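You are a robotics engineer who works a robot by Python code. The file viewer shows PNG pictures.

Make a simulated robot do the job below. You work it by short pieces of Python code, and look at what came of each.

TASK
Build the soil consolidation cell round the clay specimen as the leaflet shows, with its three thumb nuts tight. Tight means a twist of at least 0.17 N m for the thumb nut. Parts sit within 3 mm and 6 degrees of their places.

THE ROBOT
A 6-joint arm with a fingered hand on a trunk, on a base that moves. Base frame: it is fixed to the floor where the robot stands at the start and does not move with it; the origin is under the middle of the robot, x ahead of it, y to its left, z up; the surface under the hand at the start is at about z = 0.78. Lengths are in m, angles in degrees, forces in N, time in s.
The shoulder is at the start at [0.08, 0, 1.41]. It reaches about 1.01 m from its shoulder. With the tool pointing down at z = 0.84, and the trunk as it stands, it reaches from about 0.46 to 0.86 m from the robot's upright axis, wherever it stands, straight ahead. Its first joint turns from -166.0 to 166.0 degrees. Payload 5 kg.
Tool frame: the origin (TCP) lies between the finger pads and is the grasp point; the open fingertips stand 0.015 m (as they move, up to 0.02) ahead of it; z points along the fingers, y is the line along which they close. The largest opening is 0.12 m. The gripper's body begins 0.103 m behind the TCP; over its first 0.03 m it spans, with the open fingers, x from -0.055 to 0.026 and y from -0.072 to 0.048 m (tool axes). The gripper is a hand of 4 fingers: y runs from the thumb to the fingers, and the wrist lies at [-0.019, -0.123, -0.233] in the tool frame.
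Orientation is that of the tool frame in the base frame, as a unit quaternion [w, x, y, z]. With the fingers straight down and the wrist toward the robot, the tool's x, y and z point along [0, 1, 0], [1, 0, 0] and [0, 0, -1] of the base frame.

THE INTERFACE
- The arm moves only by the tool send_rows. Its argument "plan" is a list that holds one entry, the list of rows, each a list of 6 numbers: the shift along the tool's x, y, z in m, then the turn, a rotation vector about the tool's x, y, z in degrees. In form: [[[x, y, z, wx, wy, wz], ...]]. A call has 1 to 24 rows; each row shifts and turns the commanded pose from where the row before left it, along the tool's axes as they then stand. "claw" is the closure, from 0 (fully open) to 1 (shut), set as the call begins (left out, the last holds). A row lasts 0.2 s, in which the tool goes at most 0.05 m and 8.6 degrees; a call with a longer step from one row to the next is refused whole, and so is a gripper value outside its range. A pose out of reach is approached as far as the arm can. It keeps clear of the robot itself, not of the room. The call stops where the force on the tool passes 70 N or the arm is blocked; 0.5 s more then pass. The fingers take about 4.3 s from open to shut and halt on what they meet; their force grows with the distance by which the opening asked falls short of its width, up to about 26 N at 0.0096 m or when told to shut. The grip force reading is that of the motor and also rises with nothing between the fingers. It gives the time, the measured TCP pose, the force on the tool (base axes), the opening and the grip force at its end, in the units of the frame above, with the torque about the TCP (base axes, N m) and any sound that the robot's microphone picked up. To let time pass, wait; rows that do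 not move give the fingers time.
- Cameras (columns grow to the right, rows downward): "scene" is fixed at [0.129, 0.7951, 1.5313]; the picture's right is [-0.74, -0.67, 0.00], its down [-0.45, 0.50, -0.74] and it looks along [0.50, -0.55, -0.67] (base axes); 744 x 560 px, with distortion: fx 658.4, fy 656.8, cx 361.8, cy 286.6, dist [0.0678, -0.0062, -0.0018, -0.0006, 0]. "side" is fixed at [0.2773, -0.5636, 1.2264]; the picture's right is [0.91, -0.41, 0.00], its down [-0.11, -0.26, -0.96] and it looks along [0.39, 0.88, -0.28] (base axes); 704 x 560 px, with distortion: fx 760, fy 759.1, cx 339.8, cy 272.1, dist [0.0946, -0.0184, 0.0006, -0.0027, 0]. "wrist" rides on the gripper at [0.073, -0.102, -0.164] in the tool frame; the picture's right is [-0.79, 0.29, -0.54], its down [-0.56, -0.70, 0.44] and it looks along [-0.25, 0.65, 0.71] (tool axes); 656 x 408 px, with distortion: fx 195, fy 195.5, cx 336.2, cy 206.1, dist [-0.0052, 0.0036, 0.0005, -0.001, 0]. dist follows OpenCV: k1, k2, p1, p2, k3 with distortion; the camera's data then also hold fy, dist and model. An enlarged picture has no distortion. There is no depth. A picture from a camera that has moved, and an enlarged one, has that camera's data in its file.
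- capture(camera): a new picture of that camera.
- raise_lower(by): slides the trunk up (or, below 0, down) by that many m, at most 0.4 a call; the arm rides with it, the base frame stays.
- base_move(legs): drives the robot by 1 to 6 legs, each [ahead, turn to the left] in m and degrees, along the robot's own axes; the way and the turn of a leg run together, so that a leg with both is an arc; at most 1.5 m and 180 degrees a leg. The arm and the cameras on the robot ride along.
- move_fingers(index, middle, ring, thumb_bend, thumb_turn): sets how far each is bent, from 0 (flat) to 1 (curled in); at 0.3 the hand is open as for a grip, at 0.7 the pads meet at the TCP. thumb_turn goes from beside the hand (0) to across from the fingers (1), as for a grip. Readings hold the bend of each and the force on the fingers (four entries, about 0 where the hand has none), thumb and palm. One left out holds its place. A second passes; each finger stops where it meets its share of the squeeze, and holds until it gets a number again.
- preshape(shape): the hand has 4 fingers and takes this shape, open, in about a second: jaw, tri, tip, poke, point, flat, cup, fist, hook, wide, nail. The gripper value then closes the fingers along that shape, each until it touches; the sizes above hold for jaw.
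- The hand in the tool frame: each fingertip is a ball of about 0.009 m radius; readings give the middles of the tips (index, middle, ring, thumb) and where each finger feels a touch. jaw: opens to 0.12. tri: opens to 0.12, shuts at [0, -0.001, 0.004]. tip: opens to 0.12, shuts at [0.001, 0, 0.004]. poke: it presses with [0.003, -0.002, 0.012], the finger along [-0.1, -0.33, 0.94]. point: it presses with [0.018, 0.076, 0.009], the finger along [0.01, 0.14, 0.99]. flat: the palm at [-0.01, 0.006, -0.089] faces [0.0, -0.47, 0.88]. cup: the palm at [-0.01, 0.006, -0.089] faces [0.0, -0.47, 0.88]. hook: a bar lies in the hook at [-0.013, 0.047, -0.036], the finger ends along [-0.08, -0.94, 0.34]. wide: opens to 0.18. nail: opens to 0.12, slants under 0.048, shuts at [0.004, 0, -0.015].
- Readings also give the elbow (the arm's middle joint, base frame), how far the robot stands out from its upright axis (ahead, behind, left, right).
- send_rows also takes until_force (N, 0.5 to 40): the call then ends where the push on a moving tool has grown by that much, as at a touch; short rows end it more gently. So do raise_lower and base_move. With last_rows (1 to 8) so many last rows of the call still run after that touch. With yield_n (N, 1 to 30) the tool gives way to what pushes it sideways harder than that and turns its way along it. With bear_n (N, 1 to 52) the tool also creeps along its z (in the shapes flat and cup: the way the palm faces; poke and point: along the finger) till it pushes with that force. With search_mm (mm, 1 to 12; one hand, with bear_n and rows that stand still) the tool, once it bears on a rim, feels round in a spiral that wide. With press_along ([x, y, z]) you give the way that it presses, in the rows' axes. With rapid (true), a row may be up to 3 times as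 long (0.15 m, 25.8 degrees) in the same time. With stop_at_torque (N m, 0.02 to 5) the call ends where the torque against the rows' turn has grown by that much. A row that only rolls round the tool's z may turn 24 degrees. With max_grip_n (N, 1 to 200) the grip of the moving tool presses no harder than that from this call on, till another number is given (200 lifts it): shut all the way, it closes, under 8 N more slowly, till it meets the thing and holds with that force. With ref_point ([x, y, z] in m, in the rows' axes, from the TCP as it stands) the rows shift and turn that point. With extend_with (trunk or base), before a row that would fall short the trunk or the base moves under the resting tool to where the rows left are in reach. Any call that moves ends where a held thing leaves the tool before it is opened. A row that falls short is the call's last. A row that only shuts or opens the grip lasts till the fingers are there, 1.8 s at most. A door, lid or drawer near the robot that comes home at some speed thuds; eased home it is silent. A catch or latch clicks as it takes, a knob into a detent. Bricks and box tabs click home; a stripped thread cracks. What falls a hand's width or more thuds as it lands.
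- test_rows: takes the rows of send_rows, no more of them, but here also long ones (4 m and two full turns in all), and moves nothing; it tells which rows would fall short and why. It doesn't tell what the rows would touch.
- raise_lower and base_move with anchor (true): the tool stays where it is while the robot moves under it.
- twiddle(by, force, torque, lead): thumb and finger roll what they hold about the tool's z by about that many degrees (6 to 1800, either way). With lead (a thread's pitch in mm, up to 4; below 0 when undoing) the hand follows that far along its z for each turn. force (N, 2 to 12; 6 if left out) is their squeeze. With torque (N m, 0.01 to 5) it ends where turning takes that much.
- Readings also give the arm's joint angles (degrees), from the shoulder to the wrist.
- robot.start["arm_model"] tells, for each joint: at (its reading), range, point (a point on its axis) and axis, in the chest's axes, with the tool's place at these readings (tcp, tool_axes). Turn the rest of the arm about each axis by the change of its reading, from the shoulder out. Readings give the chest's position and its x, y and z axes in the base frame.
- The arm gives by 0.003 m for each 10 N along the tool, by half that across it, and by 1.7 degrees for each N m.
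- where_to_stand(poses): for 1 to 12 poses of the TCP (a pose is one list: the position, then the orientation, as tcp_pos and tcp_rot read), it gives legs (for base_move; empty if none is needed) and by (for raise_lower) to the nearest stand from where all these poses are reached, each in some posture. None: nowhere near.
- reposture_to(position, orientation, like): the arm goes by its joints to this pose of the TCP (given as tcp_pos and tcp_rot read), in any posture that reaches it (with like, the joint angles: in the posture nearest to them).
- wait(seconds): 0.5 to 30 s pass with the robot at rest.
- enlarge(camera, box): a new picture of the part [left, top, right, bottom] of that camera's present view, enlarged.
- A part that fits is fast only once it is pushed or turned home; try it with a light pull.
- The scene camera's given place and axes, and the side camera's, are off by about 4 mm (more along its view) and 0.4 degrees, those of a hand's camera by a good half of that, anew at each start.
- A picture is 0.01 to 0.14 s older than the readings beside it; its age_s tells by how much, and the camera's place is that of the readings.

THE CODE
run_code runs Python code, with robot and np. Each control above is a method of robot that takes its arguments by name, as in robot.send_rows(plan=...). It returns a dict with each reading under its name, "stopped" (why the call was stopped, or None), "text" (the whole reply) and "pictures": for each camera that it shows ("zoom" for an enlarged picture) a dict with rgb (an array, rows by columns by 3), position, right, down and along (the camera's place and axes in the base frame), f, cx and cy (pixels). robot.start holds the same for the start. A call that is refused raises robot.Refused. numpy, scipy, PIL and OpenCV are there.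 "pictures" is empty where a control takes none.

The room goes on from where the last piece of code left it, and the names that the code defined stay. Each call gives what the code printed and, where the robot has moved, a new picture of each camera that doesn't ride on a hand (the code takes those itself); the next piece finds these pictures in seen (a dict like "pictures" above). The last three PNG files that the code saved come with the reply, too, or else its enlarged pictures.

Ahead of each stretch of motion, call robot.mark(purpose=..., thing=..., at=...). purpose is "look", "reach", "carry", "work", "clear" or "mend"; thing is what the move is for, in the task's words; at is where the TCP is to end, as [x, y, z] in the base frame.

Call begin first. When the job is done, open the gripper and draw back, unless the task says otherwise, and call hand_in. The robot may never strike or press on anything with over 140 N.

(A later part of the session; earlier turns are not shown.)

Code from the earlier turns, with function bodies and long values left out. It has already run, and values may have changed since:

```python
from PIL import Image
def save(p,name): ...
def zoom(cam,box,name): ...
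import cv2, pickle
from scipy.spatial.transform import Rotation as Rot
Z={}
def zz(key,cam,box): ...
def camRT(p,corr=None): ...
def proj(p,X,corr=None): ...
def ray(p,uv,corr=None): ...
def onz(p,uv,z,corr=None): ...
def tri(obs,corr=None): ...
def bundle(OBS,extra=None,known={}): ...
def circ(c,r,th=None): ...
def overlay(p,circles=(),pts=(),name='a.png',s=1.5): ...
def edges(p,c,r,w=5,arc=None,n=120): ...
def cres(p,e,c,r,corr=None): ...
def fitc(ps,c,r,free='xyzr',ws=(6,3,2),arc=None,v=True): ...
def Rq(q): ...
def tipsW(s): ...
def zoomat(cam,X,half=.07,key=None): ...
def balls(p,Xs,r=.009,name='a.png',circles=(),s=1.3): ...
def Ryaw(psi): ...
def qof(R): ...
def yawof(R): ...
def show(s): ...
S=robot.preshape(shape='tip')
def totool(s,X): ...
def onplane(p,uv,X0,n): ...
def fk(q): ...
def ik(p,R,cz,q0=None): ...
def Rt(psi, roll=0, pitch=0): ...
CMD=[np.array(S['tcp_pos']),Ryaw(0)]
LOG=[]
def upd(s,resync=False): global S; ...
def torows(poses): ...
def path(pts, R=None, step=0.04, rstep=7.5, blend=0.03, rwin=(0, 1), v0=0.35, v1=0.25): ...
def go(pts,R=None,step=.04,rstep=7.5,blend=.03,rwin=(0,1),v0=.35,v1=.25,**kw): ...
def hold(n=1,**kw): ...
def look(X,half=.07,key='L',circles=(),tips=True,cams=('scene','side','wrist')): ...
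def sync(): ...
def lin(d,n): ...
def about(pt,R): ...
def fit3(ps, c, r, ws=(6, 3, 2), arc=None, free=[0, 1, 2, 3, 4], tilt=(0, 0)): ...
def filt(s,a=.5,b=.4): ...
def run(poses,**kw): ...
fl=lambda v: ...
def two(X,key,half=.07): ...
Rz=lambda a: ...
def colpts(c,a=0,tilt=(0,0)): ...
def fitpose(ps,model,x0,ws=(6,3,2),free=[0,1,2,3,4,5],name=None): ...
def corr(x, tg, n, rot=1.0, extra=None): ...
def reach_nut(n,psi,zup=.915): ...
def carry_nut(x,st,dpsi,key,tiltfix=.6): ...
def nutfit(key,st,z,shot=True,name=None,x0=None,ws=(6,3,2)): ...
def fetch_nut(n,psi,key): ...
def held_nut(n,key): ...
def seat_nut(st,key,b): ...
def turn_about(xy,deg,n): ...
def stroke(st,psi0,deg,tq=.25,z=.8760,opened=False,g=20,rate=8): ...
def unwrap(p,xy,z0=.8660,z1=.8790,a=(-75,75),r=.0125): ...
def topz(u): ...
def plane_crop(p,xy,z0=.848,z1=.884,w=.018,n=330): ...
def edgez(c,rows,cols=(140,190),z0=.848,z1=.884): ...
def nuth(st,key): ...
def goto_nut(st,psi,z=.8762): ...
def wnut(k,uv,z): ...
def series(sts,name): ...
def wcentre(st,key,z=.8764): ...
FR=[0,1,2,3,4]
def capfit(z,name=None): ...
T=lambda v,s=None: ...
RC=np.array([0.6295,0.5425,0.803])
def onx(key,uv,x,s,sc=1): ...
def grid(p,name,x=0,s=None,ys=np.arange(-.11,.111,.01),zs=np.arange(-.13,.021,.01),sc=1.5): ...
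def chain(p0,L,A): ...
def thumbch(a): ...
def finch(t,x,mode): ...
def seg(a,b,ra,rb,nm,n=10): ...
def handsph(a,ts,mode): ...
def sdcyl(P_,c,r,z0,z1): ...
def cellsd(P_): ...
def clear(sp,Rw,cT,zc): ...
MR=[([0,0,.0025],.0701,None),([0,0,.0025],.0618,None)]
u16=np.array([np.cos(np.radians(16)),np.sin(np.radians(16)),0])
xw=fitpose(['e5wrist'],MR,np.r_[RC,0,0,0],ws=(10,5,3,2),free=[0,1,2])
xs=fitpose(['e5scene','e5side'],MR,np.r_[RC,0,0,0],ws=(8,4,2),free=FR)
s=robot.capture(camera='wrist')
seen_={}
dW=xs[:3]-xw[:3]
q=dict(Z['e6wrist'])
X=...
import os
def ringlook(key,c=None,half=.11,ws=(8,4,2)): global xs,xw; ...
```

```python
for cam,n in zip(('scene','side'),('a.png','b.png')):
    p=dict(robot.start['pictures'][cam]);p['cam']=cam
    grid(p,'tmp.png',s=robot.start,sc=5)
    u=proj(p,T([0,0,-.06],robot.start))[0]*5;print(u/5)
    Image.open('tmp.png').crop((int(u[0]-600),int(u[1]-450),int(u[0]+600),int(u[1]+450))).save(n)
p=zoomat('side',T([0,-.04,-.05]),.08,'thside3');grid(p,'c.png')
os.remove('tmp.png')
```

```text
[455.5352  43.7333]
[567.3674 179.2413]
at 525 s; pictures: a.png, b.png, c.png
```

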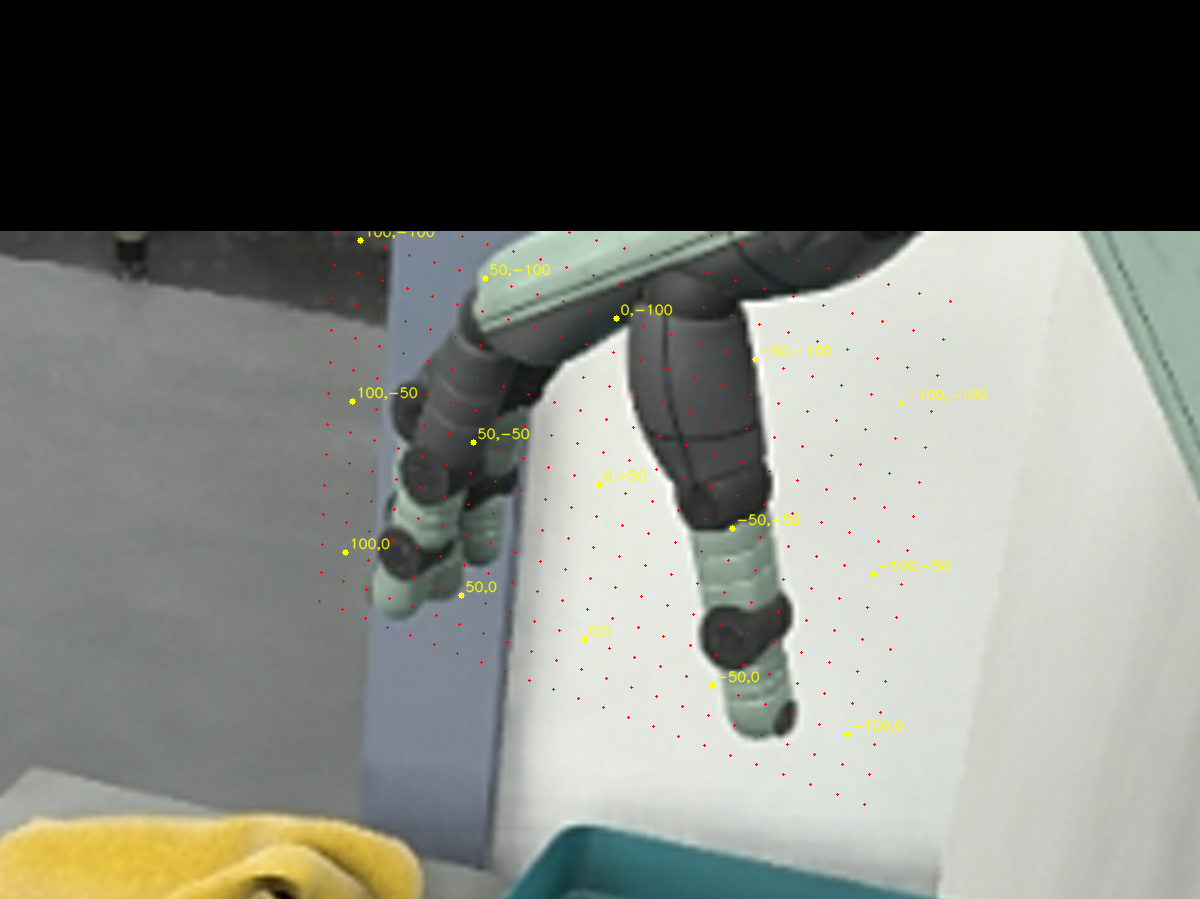

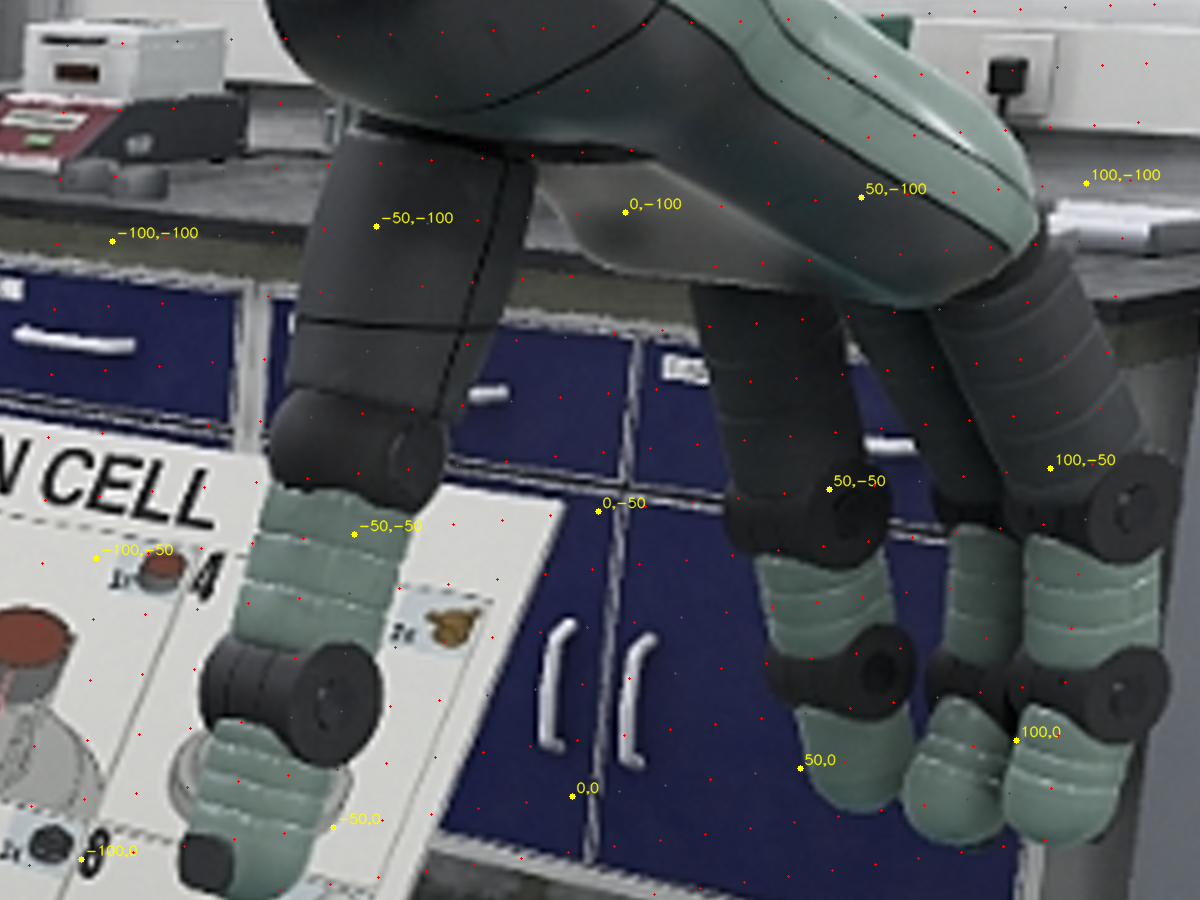

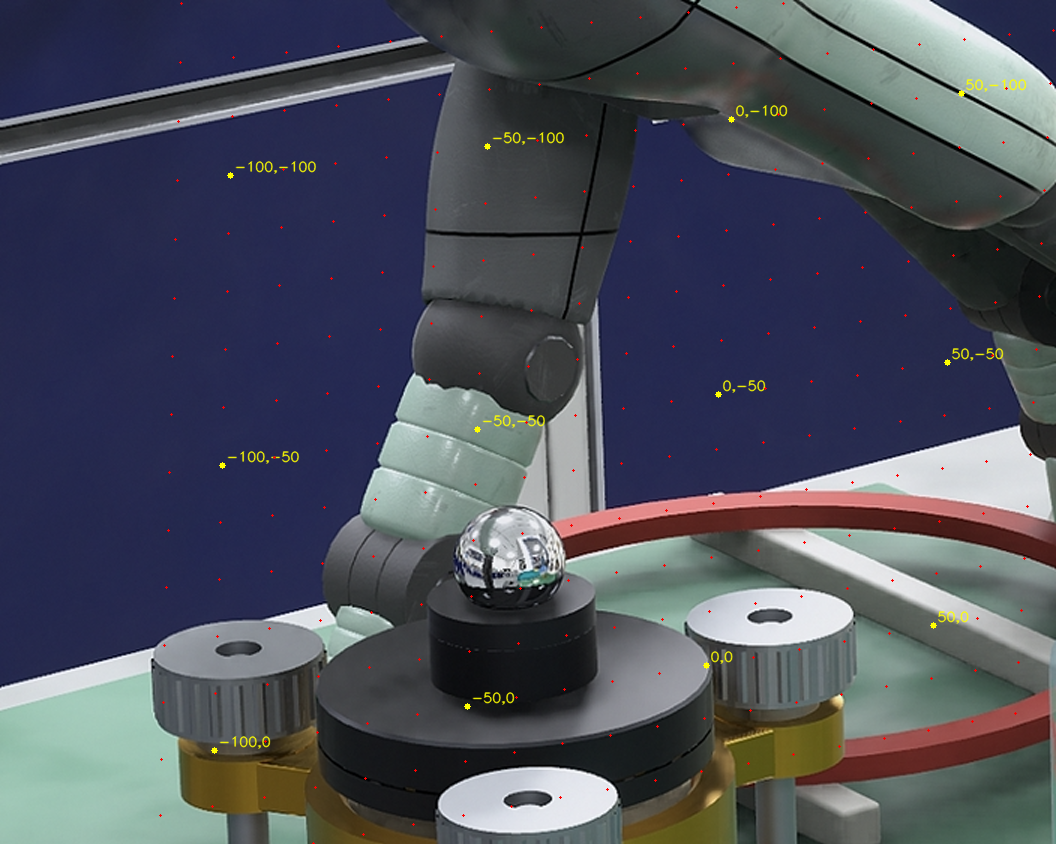

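```python
X=tipsW(S)[3]
p=zoomat('scene',X,.02,'e8scene');u=proj(p,X)[0]
im=cv2.resize(p['rgb'],None,fx=3,fy=3,interpolation=cv2.INTER_CUBIC);o8=(u*3-400).astype(int);print(o8)
Image.fromarray(im[o8[1]:o8[1]+800,o8[0]:o8[0]+800]).save('a.png')
p=zoomat('wrist',X,.02,'e8wrist');Image.fromarray(cv2.resize(p['rgb'],None,fx=2,fy=2,interpolation=cv2.INTER_CUBIC)).save('b.png')
print(p['position'],Z['e7wrist']['position'],xs-xw)
```

```text
[711 450]
[0.5095 0.5843 0.9721] [0.5095 0.5843 0.9721] [ 0.0036  0.0014  0.0007 -0.001   0.0056  0.    ]
at 525 s; pictures: a.png, b.png
```

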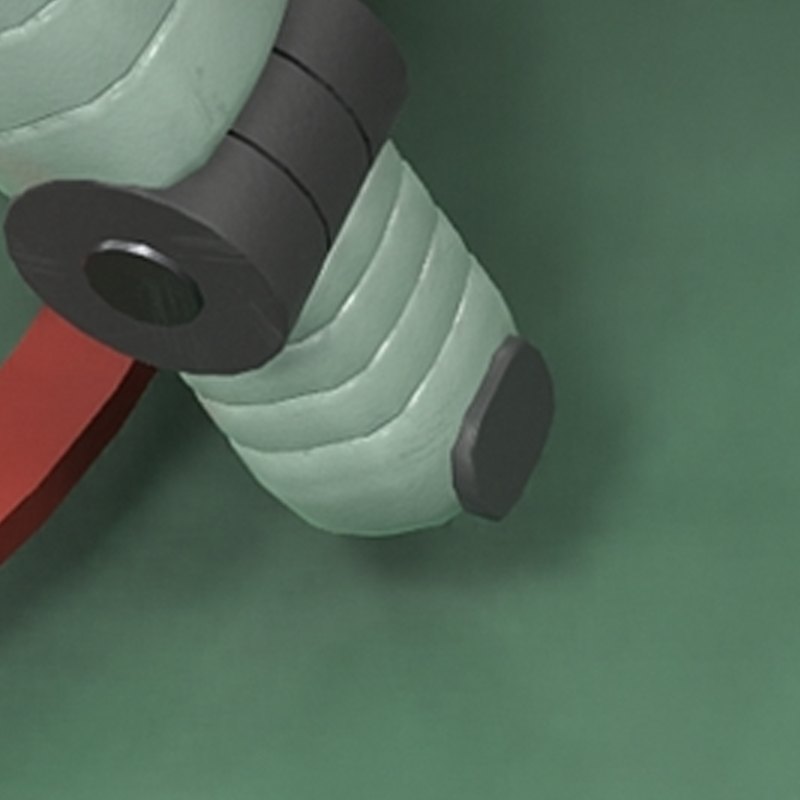

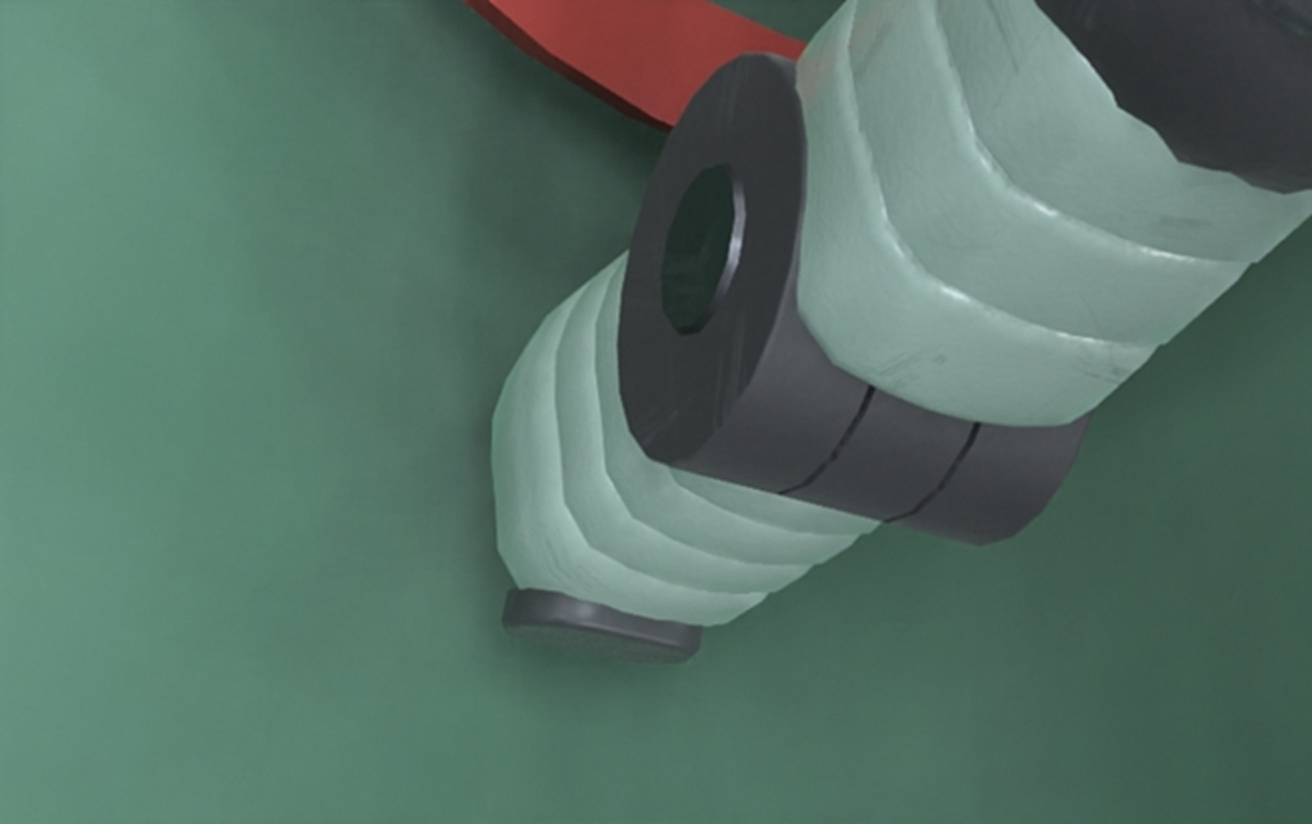

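```python
run(lin(-u16*.0015,1),max_grip_n=200)
upd(robot.move_fingers(thumb_bend=.345))
print(tipsW(S),S['bend'],S['fingertips'])
ringlook('e9')
```

```text
t 525.5 stop None | tcp [0.6126, 0.5411, 0.7984] yaw 16.4 z [-0.0823 -0.0232 -0.9963] F [0.2, -1.3, 0.8] T [0.0, 0.0, -0.02] open 0.1457 grip 0.1 ff [0.1, 0.0, 0.0, 0.1, 0.0, 0.0]
    joints allow a turn about the tool's z of: [30.0, -60.0]
    tips [0.0072, 0.0921, -0.0124] [0.0004, -0.0679, 0.0023] err mm [-0.3  1.4 -1.1] deg [ 0.07 -0.2   0.13]
t 526.8 stop None | tcp [0.6127, 0.5411, 0.7986] yaw 16.4 z [-0.0851 -0.0236 -0.9961] F [-0.7, 0.1, -0.4] T [-0.01, 0.05, 0.0] open 0.148 grip 0.0 ff [0.0, 0.1, 0.1, 0.1, 0.0, 0.0]
    mean force: [0.1, -0.06, -0.08]
    tips [0.0072, 0.0921, -0.0124] [0.0067, -0.0702, 0.0013] err mm [-0.   0.7 -0.3] deg [0.02 0.04 0.07]
[[0.6998 0.5741 0.8028]
 [0.7049 0.5538 0.802 ]
 [0.7129 0.5339 0.8062]
 [0.5436 0.5278 0.8035]] [0.19, 0.2, 0.17, 0.28, 0.95] [[0.0072, 0.0921, -0.0124], [-0.0138, 0.0914, -0.0115], [-0.0351, 0.0931, -0.0159], [0.0067, -0.0702, 0.0013]]
pose [0.6293 0.5426 0.8031] rot [0.12 0.22 0.  ] n 474 inl 0.75
fixed: ring in tool [-0.0032  0.0159 -0.0059]
pose [0.6263 0.5427 0.8025] rot [ 0.18 -0.01  0.  ] n 184 inl 0.99
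wrist: ring in tool [-0.0023  0.0131 -0.0051] normal in tool [-0.0968 -5.1191]
at 527 s; pictures: scene, side, a.png, b.png, c.png
```

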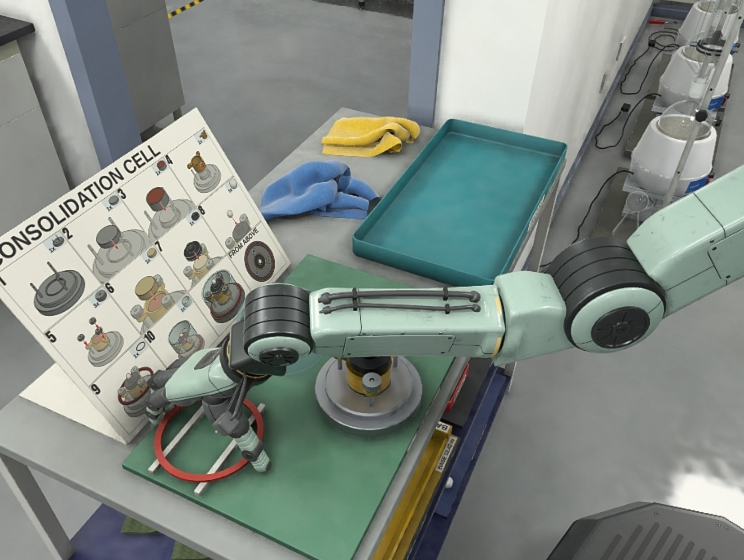

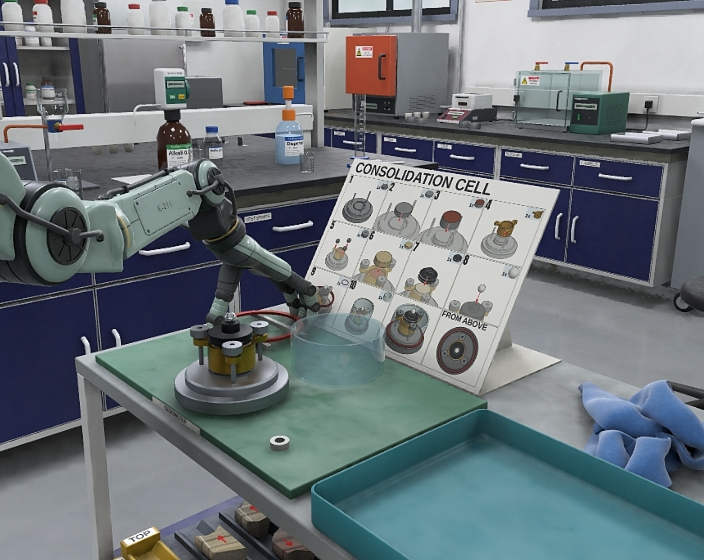

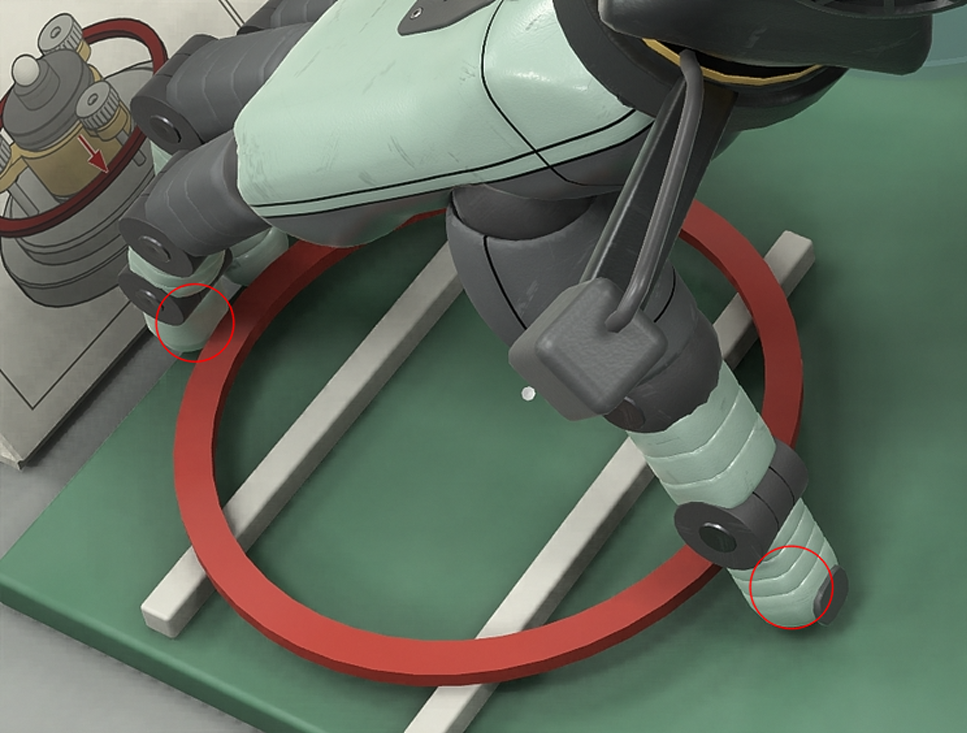

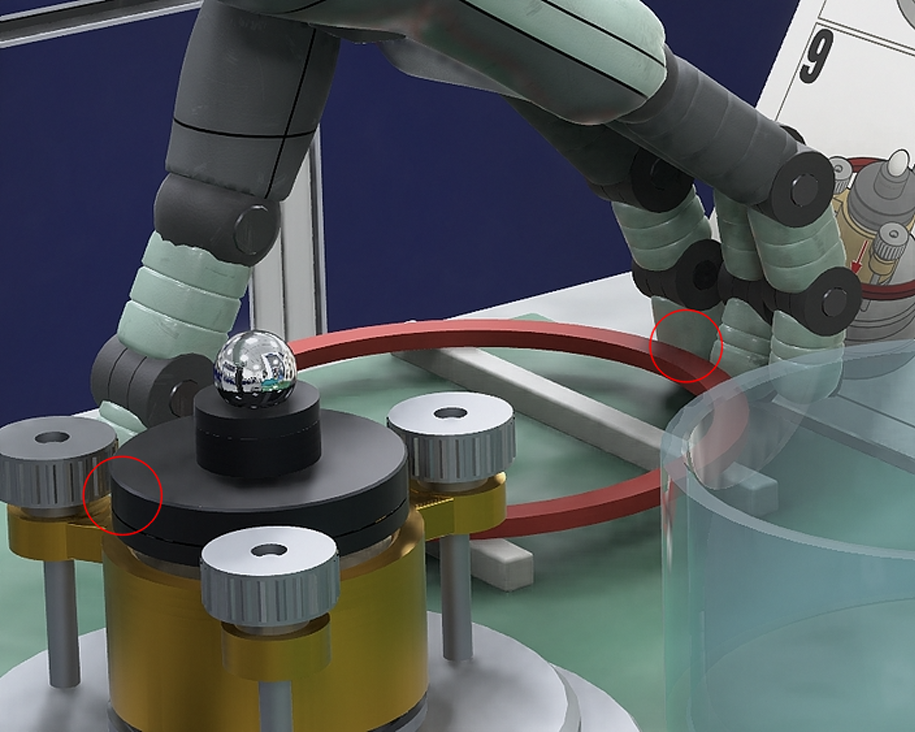

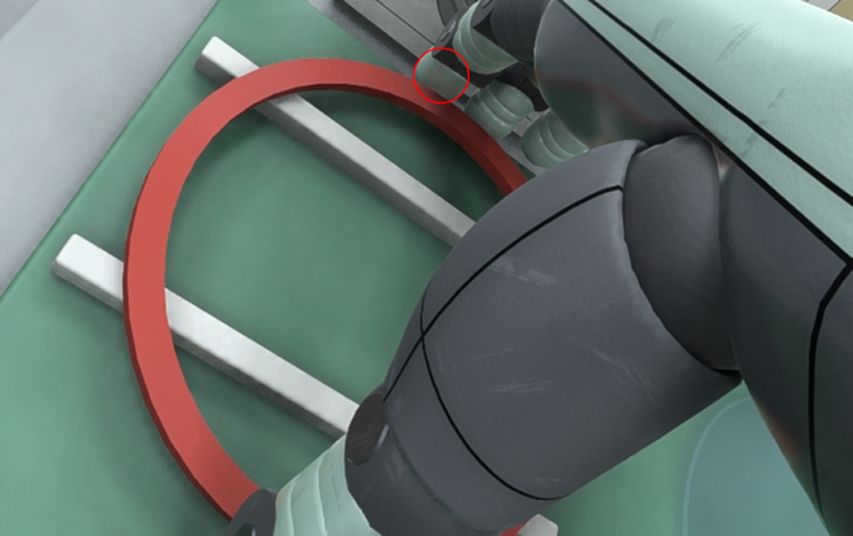

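```python
print(LOG[-2]['bend'],LOG[-2]['shape'])
upd(robot.move_fingers(thumb_bend=.43,thumb_turn=.98))
print(tipsW(S),S['bend'],S['fingertips'])
ringlook('e10')
```

```text
[0.19, 0.2, 0.17, 0.15, 1.0] fingers
t 528.1 stop None | tcp [0.6126, 0.5411, 0.7984] yaw 16.4 z [-0.0851 -0.0236 -0.9961] F [-0.6, 0.4, 0.9] T [-0.02, 0.02, -0.04] open 0.1427 grip 0.7 ff [0.1, 0.8, 0.0, 0.1, 0.7, 0.0]
    mean force: [0.04, -0.08, 0.05]
    touch: [-, [-0.014, 0.0841, -0.0113], -, [-0.0151, -0.053, -0.0017]]
    tips [0.0072, 0.0921, -0.0124] [-0.0146, -0.063, -0.0003] err mm [-0.1  0.7 -0.5] deg [0.02 0.04 0.07]
[[0.6997 0.5741 0.8026]
 [0.7048 0.5538 0.8018]
 [0.7128 0.5339 0.806 ]
 [0.5565 0.5094 0.8042]] [0.19, 0.2, 0.17, 0.1, 1.0] [[0.0072, 0.0921, -0.0124], [-0.0138, 0.0914, -0.0115], [-0.0351, 0.0931, -0.0159], [-0.0146, -0.063, -0.0003]]
pose [0.6293 0.5421 0.8027] rot [-1.41 -0.63  0.  ] n 235 inl 0.65
fixed: ring in tool [-0.0037  0.0158 -0.0058]
pose [0.6271 0.5385 0.796 ] rot [ 1.34 -7.53  0.  ] n 82 inl 0.6
wrist: ring in tool [-0.0065  0.0133  0.0012] normal in tool [  0.9028 -12.566 ]
at 528 s; pictures: scene, side, a.png, b.png, c.png
```

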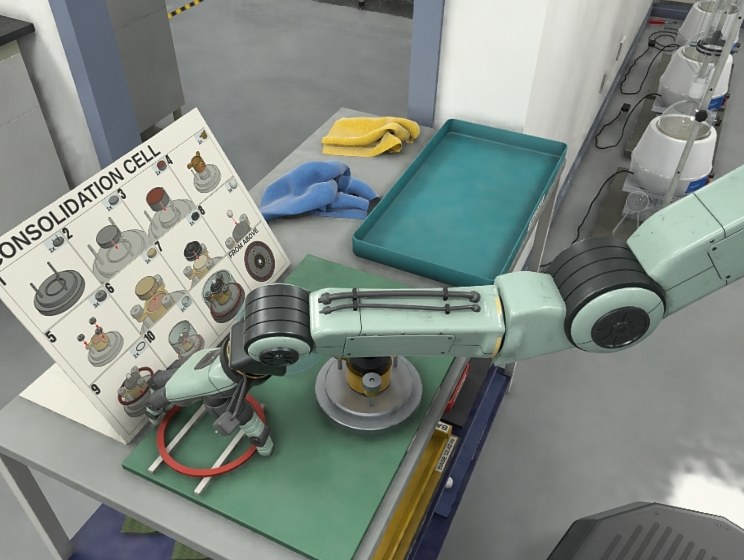

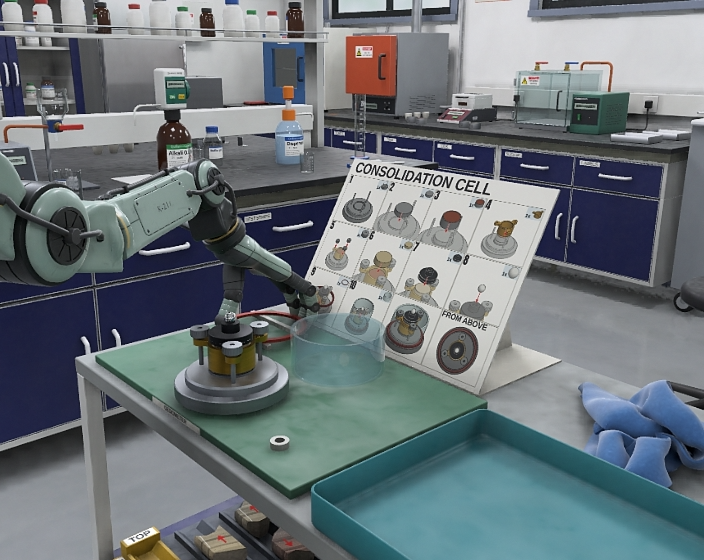

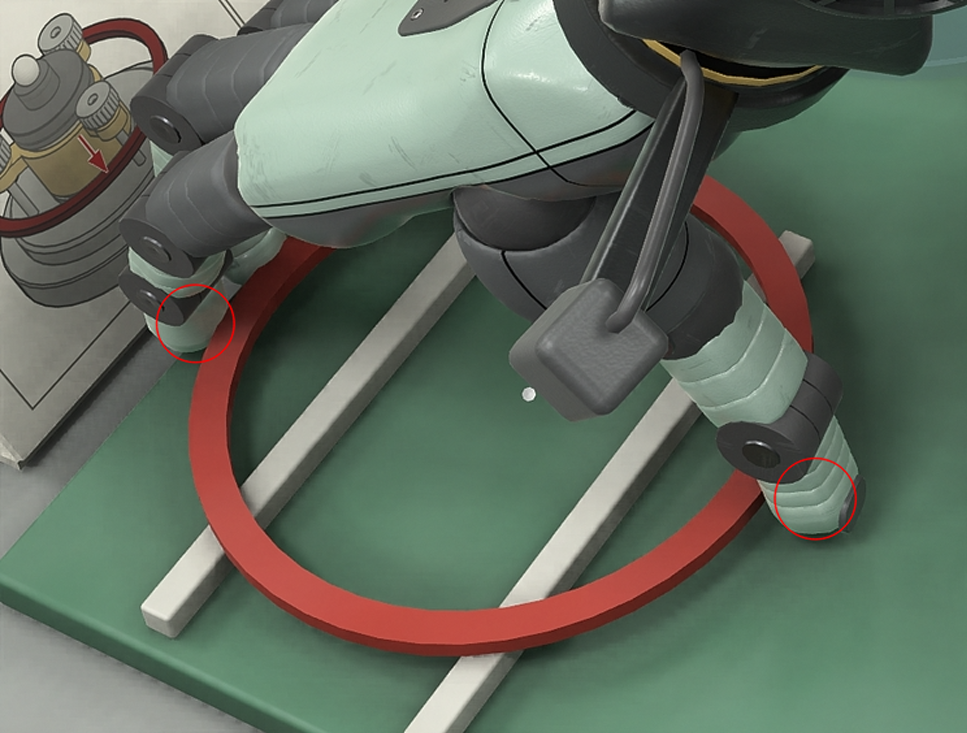

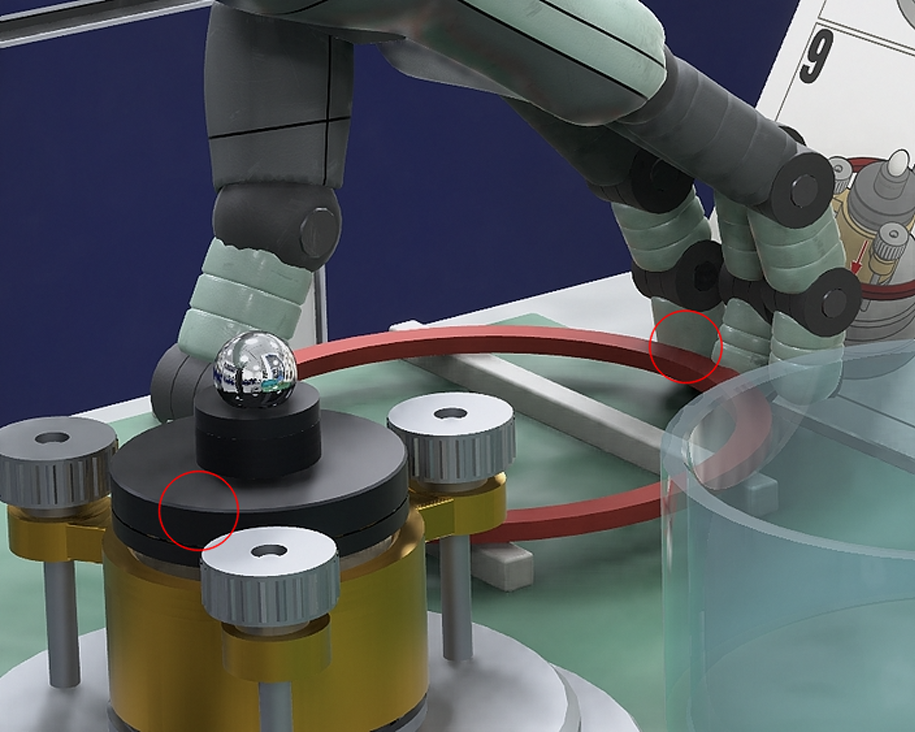

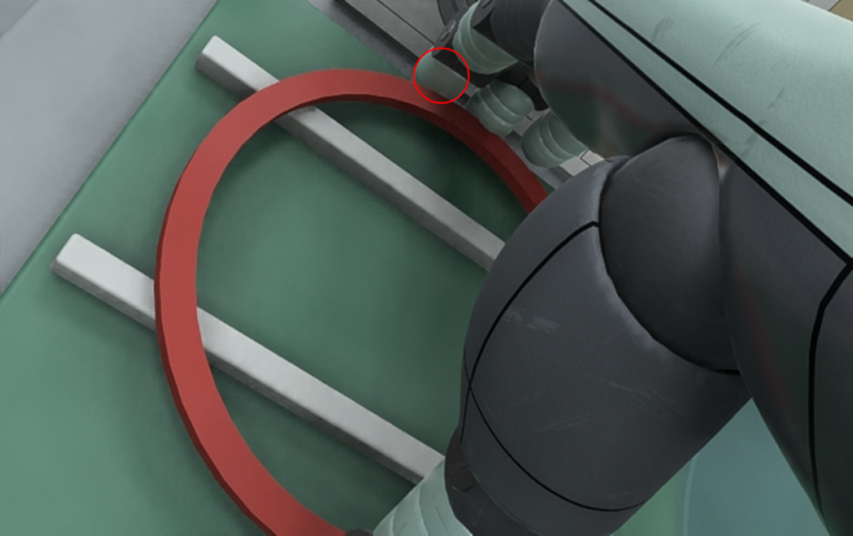

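```python
R=Rq(S['tcp_rot'])
c0=RC-R[:,0]*.009+u16*.001
xs=fitpose(['e10scene','e10side'],MR,np.r_[c0,0,0,0],ws=(10,5,2),free=FR)
xw=fitpose(['e10wrist'],MR,xs-np.r_[.003,0,0,0,0,0],ws=(10,5,2),free=FR);cT=totool(S,xw[:3]);print('ring in tool',cT)
dW=xs[:3]-xw[:3]
q=dict(Z['e10wrist']);q['position']=np.array(q['position'])+dW;Z['w2']=q
X,e=tri([('e10scene',np.array([655,345])/1.3),('w2',np.array([460,468])/1.3)]);print('MCP +x face',totool(S,X-dW),e)
S2=dict(S);S2['tcp_pos']=np.array(S['tcp_pos'])+dW
for x in (-.018,-.022,-.026): print(x,'MCP -x face',onx('e10side',(318,234),x,S2,1.3))
for x in (-.003,-.007,-.011): print(x,'MCP',onx('e10side',(278,222),x,S2,1.3),'base',onx('e10side',(278,90),x,S2,1.3))
for x in (.0,.003,): print('IP +x face',onx('e10scene',(760,453),x,S2,1.3))
```

```text
pose [0.6327 0.5363 0.8036] rot [-0.22  0.79  0.  ] n 468 inl 0.74
pose [0.6294 0.5363 0.8035] rot [-0.28  0.81  0.  ] n 181 inl 0.98
ring in tool [-0.0093  0.0143 -0.0064]
MCP +x face [ 0.0047 -0.0515 -0.067 ] [np.float64(0.2), np.float64(0.2)]
-0.018 MCP -x face [-18.     -39.4467 -62.9864]
-0.022 MCP -x face [-22.     -42.1326 -64.2972]
-0.026 MCP -x face [-26.     -44.8185 -65.608 ]
-0.003 MCP [ -3.     -40.4869 -62.2724] base [ -3.     -41.8755 -93.6726]
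-0.007 MCP [ -7.     -43.1267 -63.5658] base [ -7.     -44.5095 -94.8355]
-0.011 MCP [-11.     -45.7664 -64.8591] base [-11.     -47.1435 -95.9984]
IP +x face [  0.     -67.6404 -33.404 ]
IP +x face [  3.     -70.7152 -38.6047]
at 528 s; pictures: none, as the robot has not moved
```

```python
upd(robot.move_fingers(thumb_bend=.47,thumb_turn=.965))
print(tipsW(S),S['bend'],S['fingertips'])
ringlook('e11',xs[:3],ws=(16,8,4,2))
```

```text
t 529.6 stop None | tcp [0.6126, 0.541, 0.7985] yaw 16.4 z [-0.0851 -0.0236 -0.9961] F [-0.6, 0.2, -0.6] T [0.0, 0.01, -0.02] open 0.1425 grip 0.8 ff [0.0, 0.3, 0.0, 0.0, 0.3, 0.0]
    mean force: [-0.15, -0.12, 0.1]
    touch: [-, [-0.0142, 0.0832, -0.0103], -, [-0.0058, -0.0551, -0.0011]]
    tips [0.0072, 0.0921, -0.0124] [-0.0052, -0.0641, 0.0021] err mm [-0.1  0.6 -0.4] deg [0.02 0.04 0.07]
[[0.6997 0.574  0.8027]
 [0.7048 0.5537 0.8019]
 [0.7128 0.5338 0.8061]
 [0.5526 0.518  0.8021]] [0.19, 0.2, 0.17, 0.12, 1.0] [[0.0072, 0.0921, -0.0124], [-0.0138, 0.0914, -0.0115], [-0.0351, 0.0931, -0.0159], [-0.0052, -0.0641, 0.0021]]
pose [0.6321 0.5361 0.803 ] rot [0.11 0.14 0.  ] n 462 inl 0.76
fixed: ring in tool [-0.0102  0.0169 -0.006 ]
pose [0.6289 0.5364 0.8027] rot [0.13 0.08 0.  ] n 178 inl 0.95
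wrist: ring in tool [-0.009   0.0139 -0.0054] normal in tool [-0.0739 -5.0191]
at 530 s; pictures: scene, side, a.png, b.png, c.png
```

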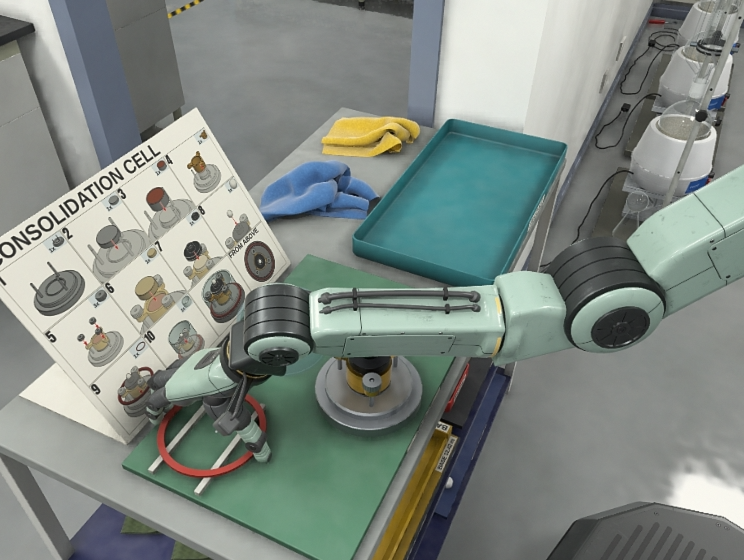

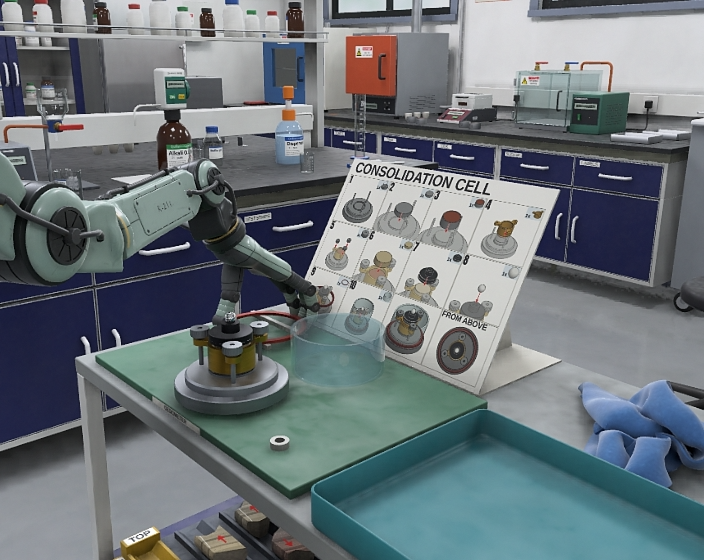

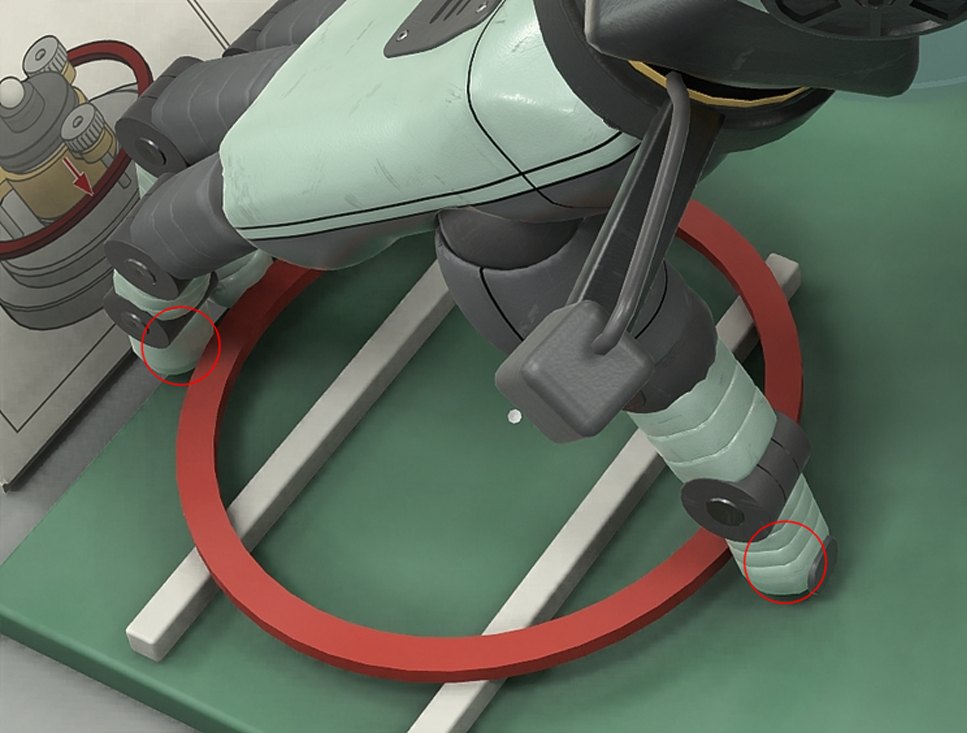

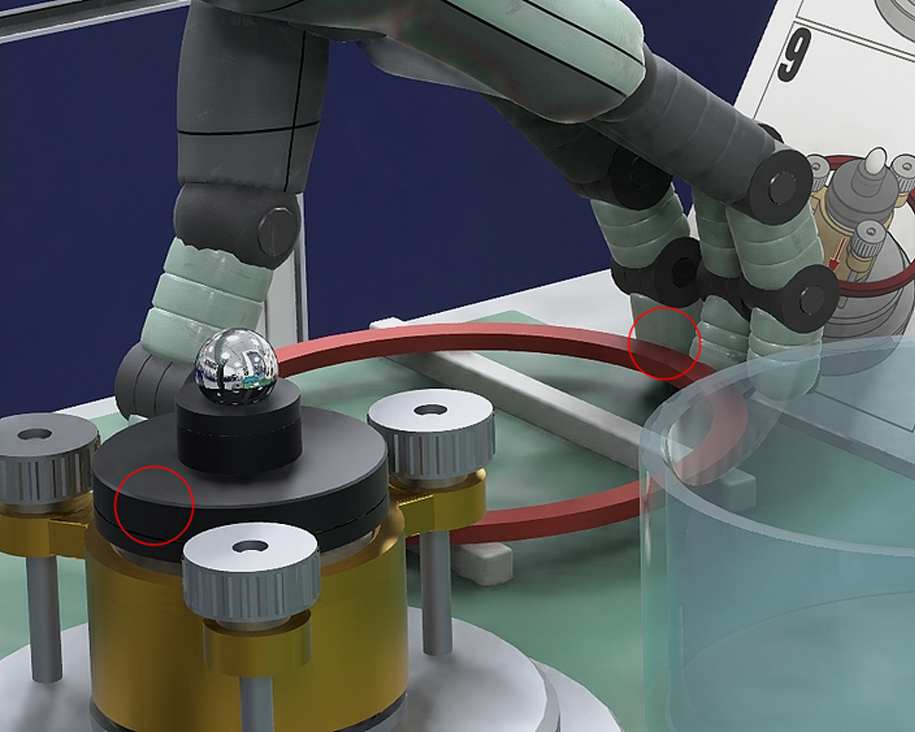

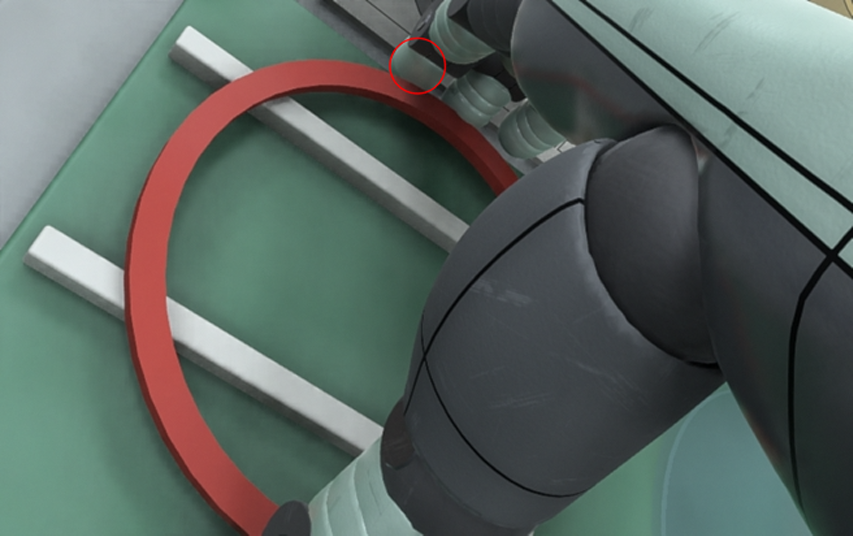

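```python
hold(4)
print(S['bend'],S['fingertips'])
```

```text
t 530.1 stop stopped in row 2: the held thing left the tool; the commanded pose is now the measured one | tcp [0.6126, 0.5411, 0.7985] yaw 16.4 z [-0.0851 -0.0236 -0.9961] F [-0.1, 0.1, -0.2] T [0.0, 0.0, 0.01] open 0.1467 grip 0.1 ff [0.0, 0.0, 0.1, 0.1, 0.0, 0.1]
    mean force: [0.02, 0.22, -0.48]
    joints allow a turn about the tool's z of: [20.0, -60.0]
    stopped in row 2: the held thing left the tool; the commanded pose is now the measured one
    tips [0.0072, 0.0921, -0.0124] [-0.0001, -0.0684, 0.001] err mm [0. 0. 0.] deg [0.02 0.04 0.07]
[0.19, 0.2, 0.17, 0.13, 1.0] [[0.0072, 0.0921, -0.0124], [-0.0138, 0.0914, -0.0115], [-0.0351, 0.0931, -0.0159], [-0.0001, -0.0684, 0.001]]
at 530 s; pictures: scene, side
```

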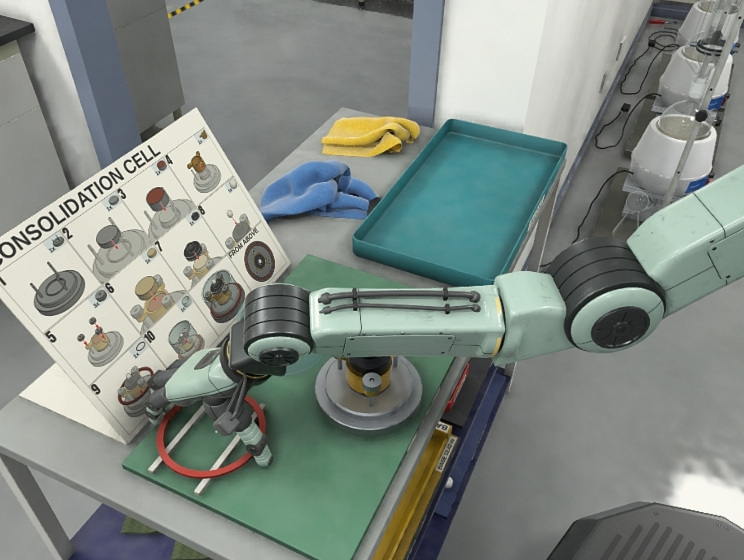

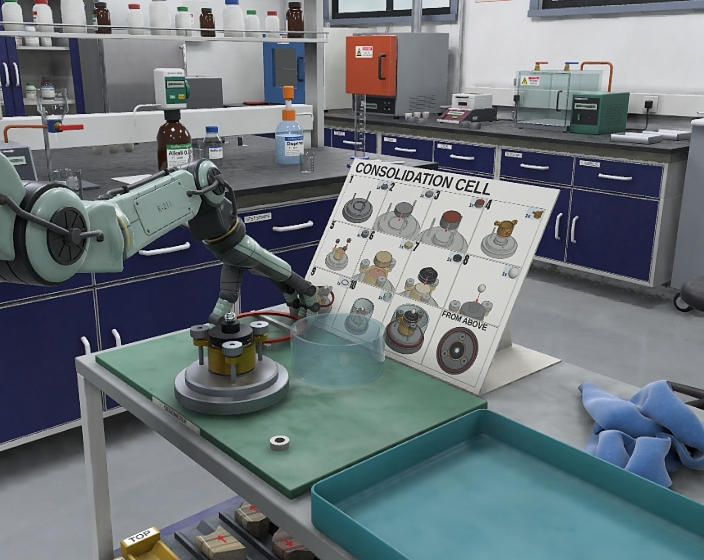

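```python
robot.mark(purpose="mend",thing="seal ring",at=fl(CMD[0]+[0,0,.001]))
upd(robot.preshape(shape='wide'))
pt=T([-.01,.085,-.011])
p_,R_=about(pt,CMD[1]@Rot.from_euler('X',.7,degrees=True).as_matrix())
run([(p_,R_)],claw=.08,max_grip_n=6)
robot.mark(purpose="reach",thing="seal ring",at=fl(CMD[0]))
hold(3,claw=1)
print(tipsW(S),S['bend'],S['fingertips'])
ringlook('e12',xs[:3],ws=(16,8,4,2))
```

```text
t 531.0 stop None | tcp [0.6126, 0.5411, 0.7984] yaw 16.4 z [-0.0823 -0.0232 -0.9963] F [-0.5, -0.7, -0.2] T [0.0, 0.0, 0.0] open 0.1797 grip 0.1 ff [0.0, 0.0, 0.1, 0.0, 0.1, 0.0]
    tips [0.0074, 0.0976, -0.0191] [0.0001, -0.0991, -0.019] err mm [ 0.   0.  -0.1] deg [ 0.04 -0.14  0.05]
t 531.6 stop None | tcp [0.6128, 0.5413, 0.7998] yaw 16.3 z [-0.0967 -0.0224 -0.9951] F [0.3, 0.1, -0.3] T [0.03, -0.01, 0.01] open 0.1705 grip 5.1 ff [0.1, 0.0, 0.0, 0.1, 0.1, 0.0]
    joints allow a turn about the tool's z of: [20.0, -60.0]
    tips [0.0083, 0.094, -0.0136] [0.0, -0.0953, -0.0147] err mm [0.2 0.2 0.3] deg [ 0.27  0.02 -0.04]
t 534.5 stop None | tcp [0.6153, 0.5431, 0.8073] yaw 16.2 z [-0.0791 -0.0155 -0.9967] F [5.1, 1.5, 8.5] T [0.12, -0.39, -0.06] open 0.139 grip 5.5 ff [8.6, 0.1, 0.0, 0.0, 1.7, 0.1]
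    mean force: [2.45, 0.81, 4.91]
    touch: [[0.0068, 0.0698, 0.0041], -, -, [0.0002, -0.0717, 0.0067]]
    joints allow a turn about the tool's z of: [20.0, -60.0]
    tips [0.0085, 0.0738, 0.0019] [-0.0004, -0.0733, 0.0005] err mm [2.6 1.9 7.6] deg [ 0.55 -1.   -0.12]
[[0.6834 0.5718 0.7995]
 [0.7051 0.5547 0.8098]
 [0.6961 0.5289 0.8044]
 [0.5452 0.5223 0.8127]] [0.27, 0.21, 0.28, 0.11, 0.98] [[0.0085, 0.0738, 0.0019], [-0.0139, 0.089, -0.0098], [-0.0362, 0.0736, -0.0033], [-0.0004, -0.0733, 0.0005]]
pose [0.6343 0.5353 0.8008] rot [ 0.98 -1.13  0.  ] n 182 inl 0.58
fixed: ring in tool [-0.0128  0.0166  0.0051]
pose [0.6333 0.5353 0.8005] rot [-7.15  1.64  0.  ] n 57 inl 0.61
wrist: ring in tool [-0.0125  0.0157  0.0055] normal in tool [ 6.7985 -1.013 ]
at 535 s; pictures: scene, side, a.png, b.png, c.png
```

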